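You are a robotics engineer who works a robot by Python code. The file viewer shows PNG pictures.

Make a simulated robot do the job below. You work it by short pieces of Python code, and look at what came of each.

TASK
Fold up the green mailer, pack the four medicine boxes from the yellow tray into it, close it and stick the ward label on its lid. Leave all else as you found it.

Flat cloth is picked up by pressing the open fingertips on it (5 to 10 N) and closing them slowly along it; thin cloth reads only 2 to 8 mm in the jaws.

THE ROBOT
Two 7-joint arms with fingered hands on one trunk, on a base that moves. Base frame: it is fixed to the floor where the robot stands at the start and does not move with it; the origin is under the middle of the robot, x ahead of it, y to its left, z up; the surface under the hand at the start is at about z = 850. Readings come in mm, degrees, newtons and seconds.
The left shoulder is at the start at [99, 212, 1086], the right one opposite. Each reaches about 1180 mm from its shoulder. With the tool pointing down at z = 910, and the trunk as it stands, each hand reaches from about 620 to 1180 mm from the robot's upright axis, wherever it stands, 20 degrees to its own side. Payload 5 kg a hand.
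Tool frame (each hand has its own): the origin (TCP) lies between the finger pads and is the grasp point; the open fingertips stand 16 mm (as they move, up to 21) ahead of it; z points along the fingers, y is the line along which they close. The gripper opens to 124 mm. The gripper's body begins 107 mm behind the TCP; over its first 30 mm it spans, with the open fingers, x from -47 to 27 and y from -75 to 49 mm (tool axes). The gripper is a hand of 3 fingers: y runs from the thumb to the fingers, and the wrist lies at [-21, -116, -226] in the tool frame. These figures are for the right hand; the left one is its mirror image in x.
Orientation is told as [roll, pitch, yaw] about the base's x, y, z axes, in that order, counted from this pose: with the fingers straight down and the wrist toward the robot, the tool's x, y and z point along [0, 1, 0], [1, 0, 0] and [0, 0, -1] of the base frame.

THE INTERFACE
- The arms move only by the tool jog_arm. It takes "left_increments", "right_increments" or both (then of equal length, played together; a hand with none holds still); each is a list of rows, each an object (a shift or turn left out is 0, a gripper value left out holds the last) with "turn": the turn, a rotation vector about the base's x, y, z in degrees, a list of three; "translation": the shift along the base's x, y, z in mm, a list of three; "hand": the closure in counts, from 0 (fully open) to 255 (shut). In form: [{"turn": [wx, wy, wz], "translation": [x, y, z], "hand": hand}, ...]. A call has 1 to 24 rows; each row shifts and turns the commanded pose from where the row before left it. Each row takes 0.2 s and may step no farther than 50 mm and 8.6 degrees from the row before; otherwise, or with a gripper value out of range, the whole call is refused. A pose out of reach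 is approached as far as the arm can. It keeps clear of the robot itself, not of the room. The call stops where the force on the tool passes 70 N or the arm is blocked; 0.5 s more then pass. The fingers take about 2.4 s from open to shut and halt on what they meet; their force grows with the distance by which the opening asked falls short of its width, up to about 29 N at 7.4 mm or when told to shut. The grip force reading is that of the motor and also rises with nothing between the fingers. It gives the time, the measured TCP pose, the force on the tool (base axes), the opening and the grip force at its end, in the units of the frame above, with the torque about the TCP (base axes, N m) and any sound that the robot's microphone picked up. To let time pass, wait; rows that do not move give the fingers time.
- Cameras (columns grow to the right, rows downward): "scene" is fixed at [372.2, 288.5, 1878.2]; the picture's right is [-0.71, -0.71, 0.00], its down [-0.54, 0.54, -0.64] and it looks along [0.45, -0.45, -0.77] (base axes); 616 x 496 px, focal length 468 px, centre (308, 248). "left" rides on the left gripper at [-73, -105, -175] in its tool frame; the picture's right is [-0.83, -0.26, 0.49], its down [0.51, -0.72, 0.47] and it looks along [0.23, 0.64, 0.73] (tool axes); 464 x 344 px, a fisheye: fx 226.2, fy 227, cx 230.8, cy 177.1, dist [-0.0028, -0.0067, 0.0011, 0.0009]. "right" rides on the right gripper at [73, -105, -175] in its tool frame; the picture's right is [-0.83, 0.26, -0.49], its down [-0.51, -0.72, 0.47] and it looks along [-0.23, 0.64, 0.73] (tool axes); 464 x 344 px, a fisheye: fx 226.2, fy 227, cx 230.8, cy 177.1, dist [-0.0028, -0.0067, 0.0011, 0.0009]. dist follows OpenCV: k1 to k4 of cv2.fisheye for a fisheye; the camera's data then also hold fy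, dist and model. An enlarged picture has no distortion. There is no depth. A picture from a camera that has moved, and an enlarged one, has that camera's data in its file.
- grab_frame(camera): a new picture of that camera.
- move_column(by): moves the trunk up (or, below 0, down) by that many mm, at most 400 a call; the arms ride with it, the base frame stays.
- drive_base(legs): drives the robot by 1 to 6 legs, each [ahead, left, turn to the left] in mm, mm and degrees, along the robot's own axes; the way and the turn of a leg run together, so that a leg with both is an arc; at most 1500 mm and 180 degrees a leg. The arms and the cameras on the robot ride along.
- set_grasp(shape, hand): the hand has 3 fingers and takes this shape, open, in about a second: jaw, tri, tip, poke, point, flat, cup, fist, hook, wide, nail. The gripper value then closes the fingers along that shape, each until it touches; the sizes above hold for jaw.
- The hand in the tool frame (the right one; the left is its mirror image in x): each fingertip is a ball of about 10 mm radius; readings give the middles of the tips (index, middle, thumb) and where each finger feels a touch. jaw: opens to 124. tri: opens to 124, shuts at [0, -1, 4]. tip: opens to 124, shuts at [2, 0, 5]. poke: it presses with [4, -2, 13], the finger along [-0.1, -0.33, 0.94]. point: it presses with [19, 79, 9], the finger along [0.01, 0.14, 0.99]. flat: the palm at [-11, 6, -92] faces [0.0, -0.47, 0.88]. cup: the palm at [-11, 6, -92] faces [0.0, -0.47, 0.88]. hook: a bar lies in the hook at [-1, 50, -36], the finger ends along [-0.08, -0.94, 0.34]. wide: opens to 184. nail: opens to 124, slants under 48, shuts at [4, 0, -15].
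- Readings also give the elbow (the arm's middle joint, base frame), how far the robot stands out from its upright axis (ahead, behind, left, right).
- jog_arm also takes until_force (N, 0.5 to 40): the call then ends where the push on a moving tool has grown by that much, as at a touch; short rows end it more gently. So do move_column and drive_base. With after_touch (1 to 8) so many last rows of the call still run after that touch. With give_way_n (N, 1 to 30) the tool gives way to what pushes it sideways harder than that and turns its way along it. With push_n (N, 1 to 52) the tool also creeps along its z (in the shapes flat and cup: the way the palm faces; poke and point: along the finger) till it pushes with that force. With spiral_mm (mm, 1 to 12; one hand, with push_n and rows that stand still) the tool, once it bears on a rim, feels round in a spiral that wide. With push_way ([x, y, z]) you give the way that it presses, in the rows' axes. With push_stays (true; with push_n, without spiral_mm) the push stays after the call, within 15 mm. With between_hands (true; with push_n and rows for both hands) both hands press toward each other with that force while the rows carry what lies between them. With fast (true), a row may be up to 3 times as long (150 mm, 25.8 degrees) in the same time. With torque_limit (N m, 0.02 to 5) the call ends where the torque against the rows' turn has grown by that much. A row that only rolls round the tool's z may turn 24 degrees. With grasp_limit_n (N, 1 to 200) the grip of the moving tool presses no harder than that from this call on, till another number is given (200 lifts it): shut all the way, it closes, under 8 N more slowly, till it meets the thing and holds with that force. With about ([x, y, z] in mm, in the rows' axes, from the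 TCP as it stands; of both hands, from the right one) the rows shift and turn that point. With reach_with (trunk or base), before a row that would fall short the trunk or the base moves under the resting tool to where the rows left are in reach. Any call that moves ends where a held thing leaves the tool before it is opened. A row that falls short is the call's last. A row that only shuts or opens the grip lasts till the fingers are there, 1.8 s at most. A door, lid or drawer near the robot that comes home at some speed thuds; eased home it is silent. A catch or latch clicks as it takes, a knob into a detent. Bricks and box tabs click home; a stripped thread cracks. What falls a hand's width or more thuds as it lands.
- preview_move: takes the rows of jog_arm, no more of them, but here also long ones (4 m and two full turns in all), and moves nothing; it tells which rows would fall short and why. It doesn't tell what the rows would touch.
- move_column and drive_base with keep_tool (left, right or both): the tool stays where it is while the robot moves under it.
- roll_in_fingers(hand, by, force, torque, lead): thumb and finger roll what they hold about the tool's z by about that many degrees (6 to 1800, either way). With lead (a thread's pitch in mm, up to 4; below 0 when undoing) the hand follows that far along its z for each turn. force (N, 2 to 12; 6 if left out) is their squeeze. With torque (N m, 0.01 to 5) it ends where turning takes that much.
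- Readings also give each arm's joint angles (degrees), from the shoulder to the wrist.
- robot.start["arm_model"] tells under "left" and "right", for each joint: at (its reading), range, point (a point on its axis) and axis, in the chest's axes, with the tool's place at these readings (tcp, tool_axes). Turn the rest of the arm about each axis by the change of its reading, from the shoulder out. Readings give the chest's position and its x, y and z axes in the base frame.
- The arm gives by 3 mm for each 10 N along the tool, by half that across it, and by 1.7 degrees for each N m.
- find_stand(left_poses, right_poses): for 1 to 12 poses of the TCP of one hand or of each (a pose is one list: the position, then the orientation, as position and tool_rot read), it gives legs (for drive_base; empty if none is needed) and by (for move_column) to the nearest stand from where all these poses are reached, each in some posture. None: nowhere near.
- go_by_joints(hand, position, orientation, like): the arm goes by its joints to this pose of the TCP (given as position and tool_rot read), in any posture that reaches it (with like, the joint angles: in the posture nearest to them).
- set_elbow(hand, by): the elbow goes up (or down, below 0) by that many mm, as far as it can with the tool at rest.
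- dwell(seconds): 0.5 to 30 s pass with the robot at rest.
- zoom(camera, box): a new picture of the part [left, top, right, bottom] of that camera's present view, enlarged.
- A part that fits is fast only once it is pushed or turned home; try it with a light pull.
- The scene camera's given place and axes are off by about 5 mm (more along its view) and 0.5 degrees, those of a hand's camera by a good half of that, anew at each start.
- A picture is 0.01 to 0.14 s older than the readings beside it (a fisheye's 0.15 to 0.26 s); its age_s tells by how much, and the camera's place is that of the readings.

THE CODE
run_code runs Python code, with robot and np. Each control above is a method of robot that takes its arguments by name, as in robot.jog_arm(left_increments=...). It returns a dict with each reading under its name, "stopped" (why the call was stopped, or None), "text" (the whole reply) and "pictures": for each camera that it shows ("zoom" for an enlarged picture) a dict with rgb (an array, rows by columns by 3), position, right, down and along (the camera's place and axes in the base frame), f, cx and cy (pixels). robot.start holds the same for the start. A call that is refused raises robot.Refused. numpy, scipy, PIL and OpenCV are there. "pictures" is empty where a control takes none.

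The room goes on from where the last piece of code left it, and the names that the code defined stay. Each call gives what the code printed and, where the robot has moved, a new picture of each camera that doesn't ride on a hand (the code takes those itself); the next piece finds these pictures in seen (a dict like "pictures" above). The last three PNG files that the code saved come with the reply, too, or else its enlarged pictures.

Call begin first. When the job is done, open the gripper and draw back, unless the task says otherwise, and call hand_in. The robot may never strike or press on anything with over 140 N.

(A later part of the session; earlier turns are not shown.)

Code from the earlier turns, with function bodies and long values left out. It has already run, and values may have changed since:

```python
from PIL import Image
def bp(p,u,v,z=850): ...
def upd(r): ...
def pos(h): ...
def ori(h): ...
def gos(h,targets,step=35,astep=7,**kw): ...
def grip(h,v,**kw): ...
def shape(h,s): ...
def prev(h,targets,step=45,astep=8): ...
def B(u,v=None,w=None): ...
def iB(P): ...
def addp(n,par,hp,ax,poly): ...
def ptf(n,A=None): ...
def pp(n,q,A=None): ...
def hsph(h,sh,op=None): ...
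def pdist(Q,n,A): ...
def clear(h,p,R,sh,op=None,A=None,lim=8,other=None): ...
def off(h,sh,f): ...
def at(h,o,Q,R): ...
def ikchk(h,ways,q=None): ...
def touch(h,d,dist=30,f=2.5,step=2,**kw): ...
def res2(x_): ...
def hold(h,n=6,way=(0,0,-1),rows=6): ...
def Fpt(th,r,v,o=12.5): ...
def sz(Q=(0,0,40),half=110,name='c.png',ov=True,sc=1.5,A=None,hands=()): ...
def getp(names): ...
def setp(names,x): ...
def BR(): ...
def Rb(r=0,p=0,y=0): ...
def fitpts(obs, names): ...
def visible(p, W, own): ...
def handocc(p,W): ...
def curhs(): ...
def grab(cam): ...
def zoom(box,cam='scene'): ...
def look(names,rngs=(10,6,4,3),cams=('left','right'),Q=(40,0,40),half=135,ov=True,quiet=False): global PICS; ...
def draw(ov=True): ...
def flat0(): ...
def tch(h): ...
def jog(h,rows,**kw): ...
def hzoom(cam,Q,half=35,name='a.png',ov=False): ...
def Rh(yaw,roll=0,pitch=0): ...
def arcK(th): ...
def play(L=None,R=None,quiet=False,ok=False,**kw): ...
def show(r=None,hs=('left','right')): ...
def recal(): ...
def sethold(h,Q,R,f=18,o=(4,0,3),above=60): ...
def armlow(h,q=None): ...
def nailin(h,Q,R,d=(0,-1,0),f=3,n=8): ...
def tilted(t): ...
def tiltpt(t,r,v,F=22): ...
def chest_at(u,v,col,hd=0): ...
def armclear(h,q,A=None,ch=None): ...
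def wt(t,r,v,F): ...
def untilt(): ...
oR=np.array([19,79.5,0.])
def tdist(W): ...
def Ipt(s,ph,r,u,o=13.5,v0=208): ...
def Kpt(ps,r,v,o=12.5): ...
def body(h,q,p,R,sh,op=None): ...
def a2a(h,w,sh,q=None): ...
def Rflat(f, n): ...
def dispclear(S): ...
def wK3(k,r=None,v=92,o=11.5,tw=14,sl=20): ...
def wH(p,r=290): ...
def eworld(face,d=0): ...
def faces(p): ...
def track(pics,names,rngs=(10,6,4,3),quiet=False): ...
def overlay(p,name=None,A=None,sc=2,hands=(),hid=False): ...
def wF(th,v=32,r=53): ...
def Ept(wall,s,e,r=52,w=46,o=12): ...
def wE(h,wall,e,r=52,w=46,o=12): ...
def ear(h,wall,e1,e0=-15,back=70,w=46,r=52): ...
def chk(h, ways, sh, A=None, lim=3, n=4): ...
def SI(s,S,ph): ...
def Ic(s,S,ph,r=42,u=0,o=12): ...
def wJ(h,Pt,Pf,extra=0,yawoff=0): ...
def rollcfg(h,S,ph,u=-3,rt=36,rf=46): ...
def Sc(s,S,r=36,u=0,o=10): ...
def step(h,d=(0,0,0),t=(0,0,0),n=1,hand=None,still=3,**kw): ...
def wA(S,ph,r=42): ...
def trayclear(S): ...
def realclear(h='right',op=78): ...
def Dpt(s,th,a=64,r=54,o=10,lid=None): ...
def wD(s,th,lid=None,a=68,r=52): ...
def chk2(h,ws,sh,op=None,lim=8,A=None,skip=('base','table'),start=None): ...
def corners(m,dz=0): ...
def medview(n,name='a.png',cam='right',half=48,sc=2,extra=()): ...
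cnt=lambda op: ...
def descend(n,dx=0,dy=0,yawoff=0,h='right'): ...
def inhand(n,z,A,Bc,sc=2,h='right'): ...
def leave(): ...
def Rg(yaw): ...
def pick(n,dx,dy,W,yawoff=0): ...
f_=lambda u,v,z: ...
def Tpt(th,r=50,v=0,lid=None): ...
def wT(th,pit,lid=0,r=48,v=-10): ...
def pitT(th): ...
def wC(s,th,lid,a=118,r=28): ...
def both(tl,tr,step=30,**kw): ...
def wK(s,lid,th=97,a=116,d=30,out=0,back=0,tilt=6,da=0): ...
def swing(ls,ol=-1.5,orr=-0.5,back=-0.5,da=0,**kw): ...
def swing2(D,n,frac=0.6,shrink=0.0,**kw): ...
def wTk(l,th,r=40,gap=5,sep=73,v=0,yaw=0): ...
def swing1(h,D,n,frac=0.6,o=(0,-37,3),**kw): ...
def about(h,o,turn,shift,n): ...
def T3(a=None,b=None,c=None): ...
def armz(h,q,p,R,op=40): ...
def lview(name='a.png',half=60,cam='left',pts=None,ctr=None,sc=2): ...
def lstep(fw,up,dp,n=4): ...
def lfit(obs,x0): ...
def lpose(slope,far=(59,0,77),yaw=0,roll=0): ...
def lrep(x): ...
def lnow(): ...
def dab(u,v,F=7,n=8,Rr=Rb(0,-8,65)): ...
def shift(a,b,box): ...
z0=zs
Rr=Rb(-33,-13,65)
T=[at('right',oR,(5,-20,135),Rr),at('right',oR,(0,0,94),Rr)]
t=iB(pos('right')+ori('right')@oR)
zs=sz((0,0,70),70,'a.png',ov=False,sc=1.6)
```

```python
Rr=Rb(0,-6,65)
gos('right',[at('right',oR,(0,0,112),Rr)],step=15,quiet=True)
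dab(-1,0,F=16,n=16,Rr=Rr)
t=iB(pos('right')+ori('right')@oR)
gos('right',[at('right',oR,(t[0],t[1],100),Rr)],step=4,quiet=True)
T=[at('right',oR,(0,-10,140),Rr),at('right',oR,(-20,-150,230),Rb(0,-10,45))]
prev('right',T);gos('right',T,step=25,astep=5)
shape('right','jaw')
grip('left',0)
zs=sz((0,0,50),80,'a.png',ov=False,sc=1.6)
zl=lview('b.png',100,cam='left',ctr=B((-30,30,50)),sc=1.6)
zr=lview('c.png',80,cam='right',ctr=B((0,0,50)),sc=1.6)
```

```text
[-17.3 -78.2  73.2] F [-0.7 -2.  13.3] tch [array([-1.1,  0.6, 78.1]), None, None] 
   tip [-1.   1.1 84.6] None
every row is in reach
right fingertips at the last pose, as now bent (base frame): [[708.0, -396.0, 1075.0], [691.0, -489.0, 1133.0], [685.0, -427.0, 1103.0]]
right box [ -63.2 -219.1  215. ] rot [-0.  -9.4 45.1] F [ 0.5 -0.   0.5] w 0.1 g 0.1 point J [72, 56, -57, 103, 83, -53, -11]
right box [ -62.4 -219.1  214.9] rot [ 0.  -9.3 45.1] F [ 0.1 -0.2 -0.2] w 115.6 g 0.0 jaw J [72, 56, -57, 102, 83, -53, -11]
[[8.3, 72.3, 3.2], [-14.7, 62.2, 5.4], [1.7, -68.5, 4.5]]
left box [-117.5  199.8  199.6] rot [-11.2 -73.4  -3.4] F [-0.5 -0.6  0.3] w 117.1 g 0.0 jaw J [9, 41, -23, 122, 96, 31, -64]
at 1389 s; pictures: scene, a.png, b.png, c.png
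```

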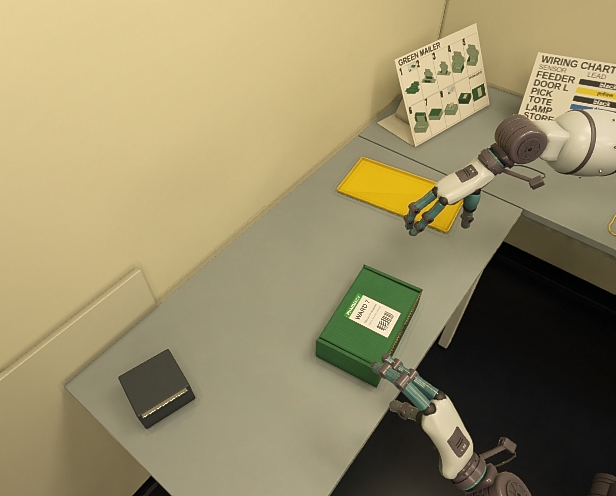

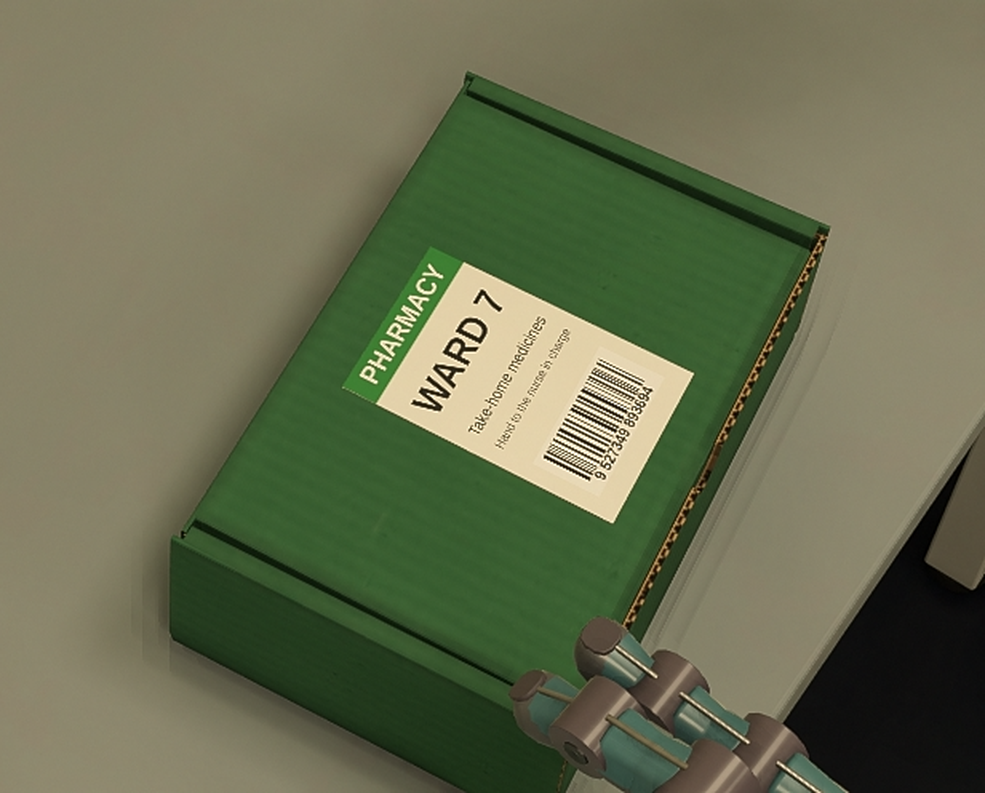

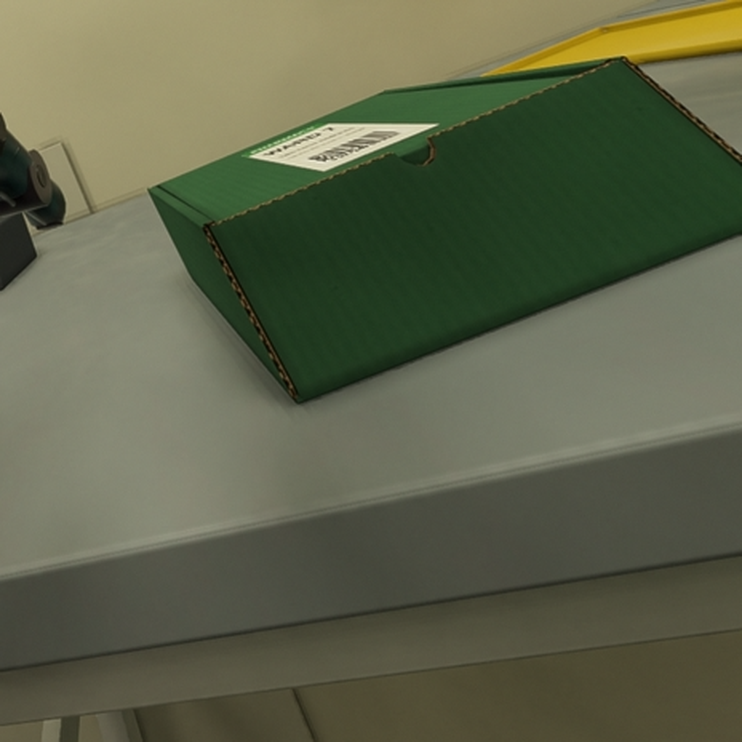

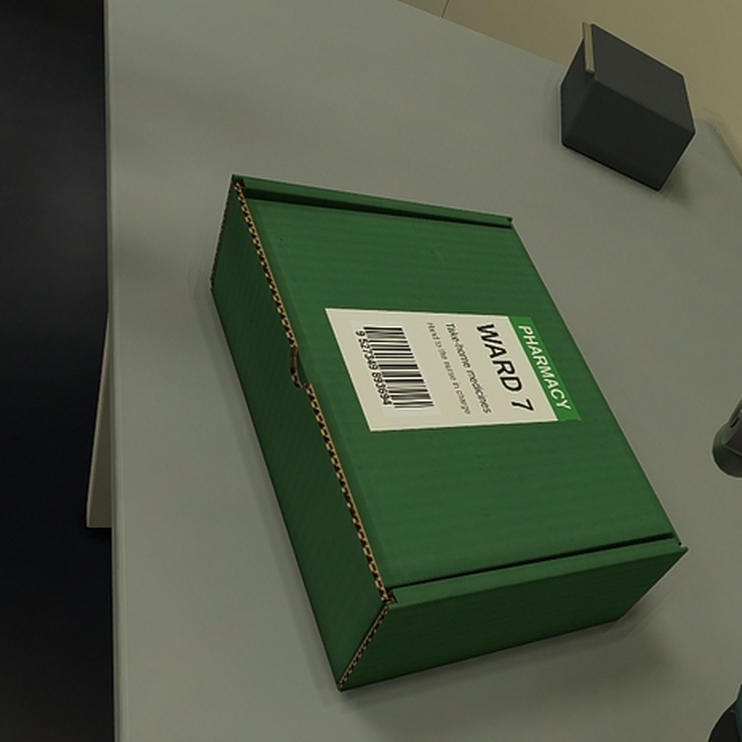

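```python
TL=[(B((-150,300,260)),ori('left'))];TR=[(B((-150,-280,280)),ori('right'))]
prev('left',TL);prev('right',TR)
both(TL,TR,step=20)
z1=sz((0,0,50),80,None)
r=upd(robot.dwell(seconds=12));print(r.get('heard'))
zs=sz((0,0,50),80,'a.png',ov=False,sc=1.6)
print('drift',shift(z1,zs,(380,270,680,520)))
Pc=np.array([iB(bp(zs,u/1.6-.5,v/1.6-.5,850.8+77)) for u,v in [(342,387),(430,246),(694,373),(613,523)]]);print(Pc.round(1),Pc.mean(0))
now=grab('scene')['rgb'];st=robot.start['pictures']['scene']['rgb']
Image.fromarray(np.hstack([st,now])).resize((1848,744),Image.LANCZOS).save('b.png')
```

```text
every row is in reach
left fingertips at the last pose, as now bent (base frame): [[490.0, 8.0, 1178.0], [491.0, 33.0, 1178.0], [448.0, 9.0, 1041.0]]
every row is in reach
right fingertips at the last pose, as now bent (base frame): [[648.0, -481.0, 1138.0], [669.0, -492.0, 1137.0], [584.0, -609.0, 1117.0]]
left box [-151.8  299.9  260.9] rot [-11.2 -73.4  -3.4] F [-0.4 -0.8  0.7] w 117.1 g 0.1 jaw J [-3, 54, -8, 129, 100, 32, -55]
right box [-149.3 -281.2  280.4] rot [ 0.  -9.3 45.1] F [-0.  -0.4  0. ] w 119.5 g 0.0 jaw J [70, 70, -52, 113, 92, -55, -12]
None
drift [-0. -0.]
[[ 55.9  35.5  77. ]
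 [ 55.2 -40.8  77. ]
 [-59.5 -37.5  77. ]
 [-58.6  38.4  77. ]] [-1.7 -1.1 77. ]
at 1407 s; pictures: scene, a.png, b.png
```

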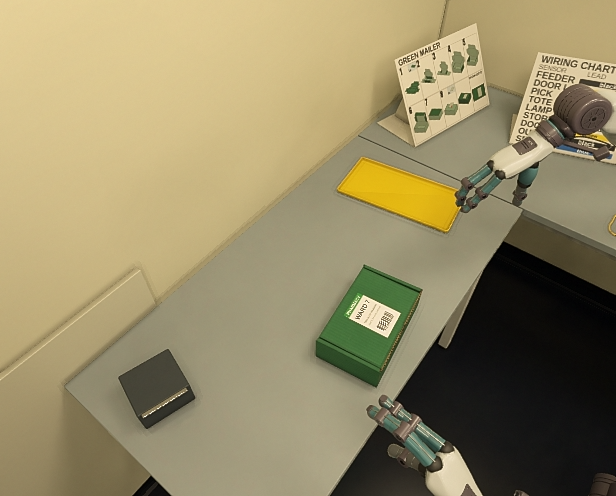

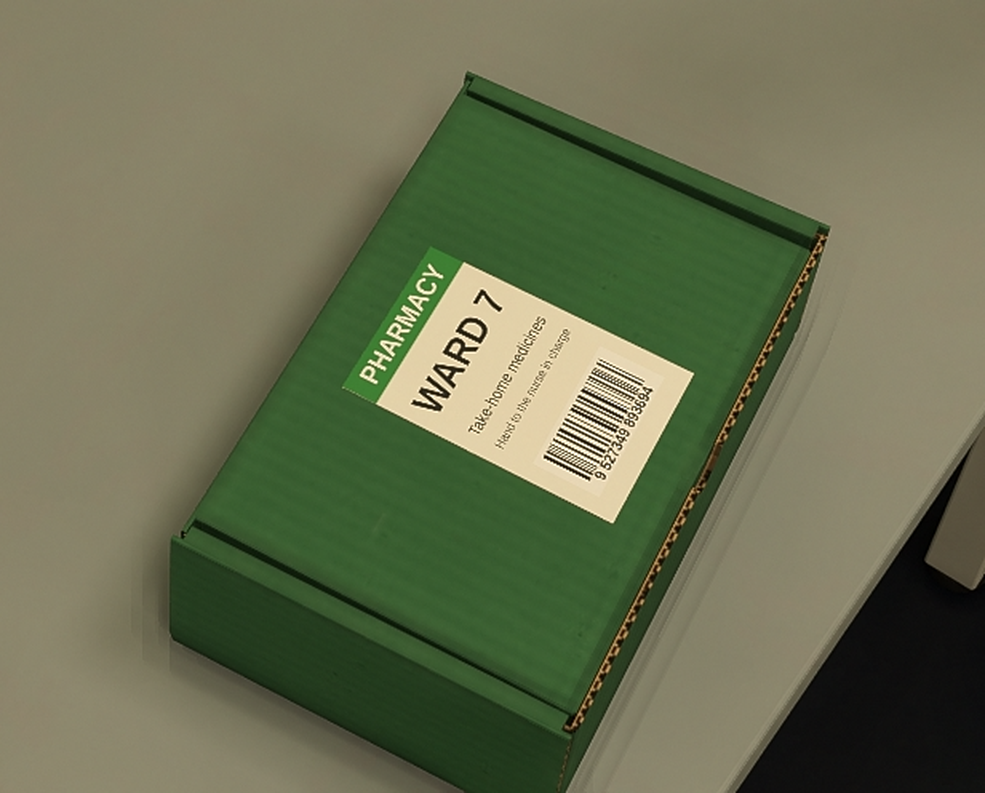

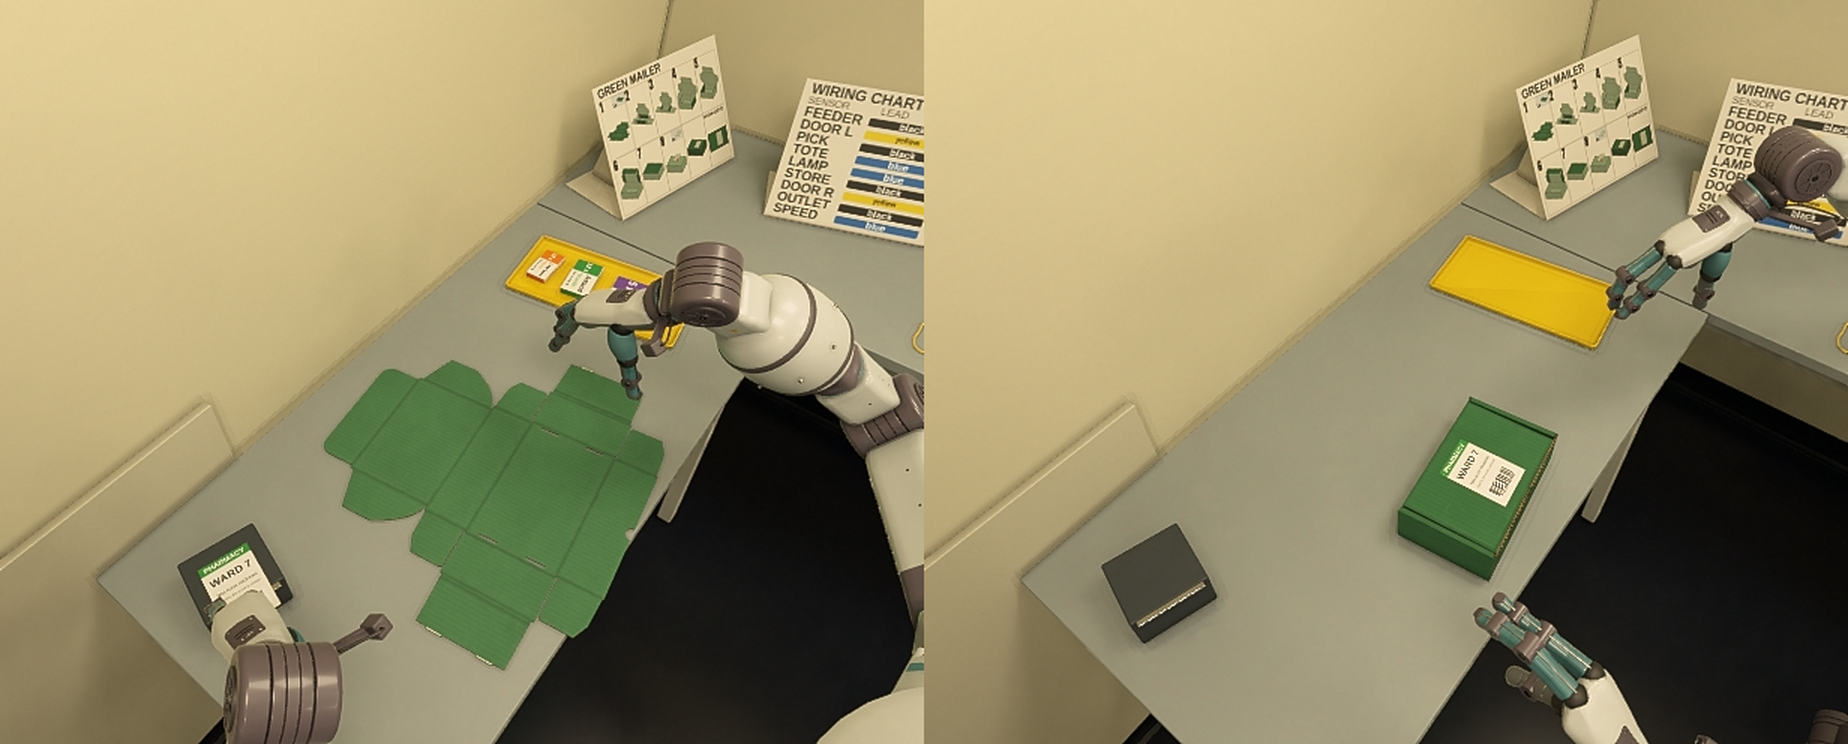

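Request:
hand_in()

```text
Handed in.
```

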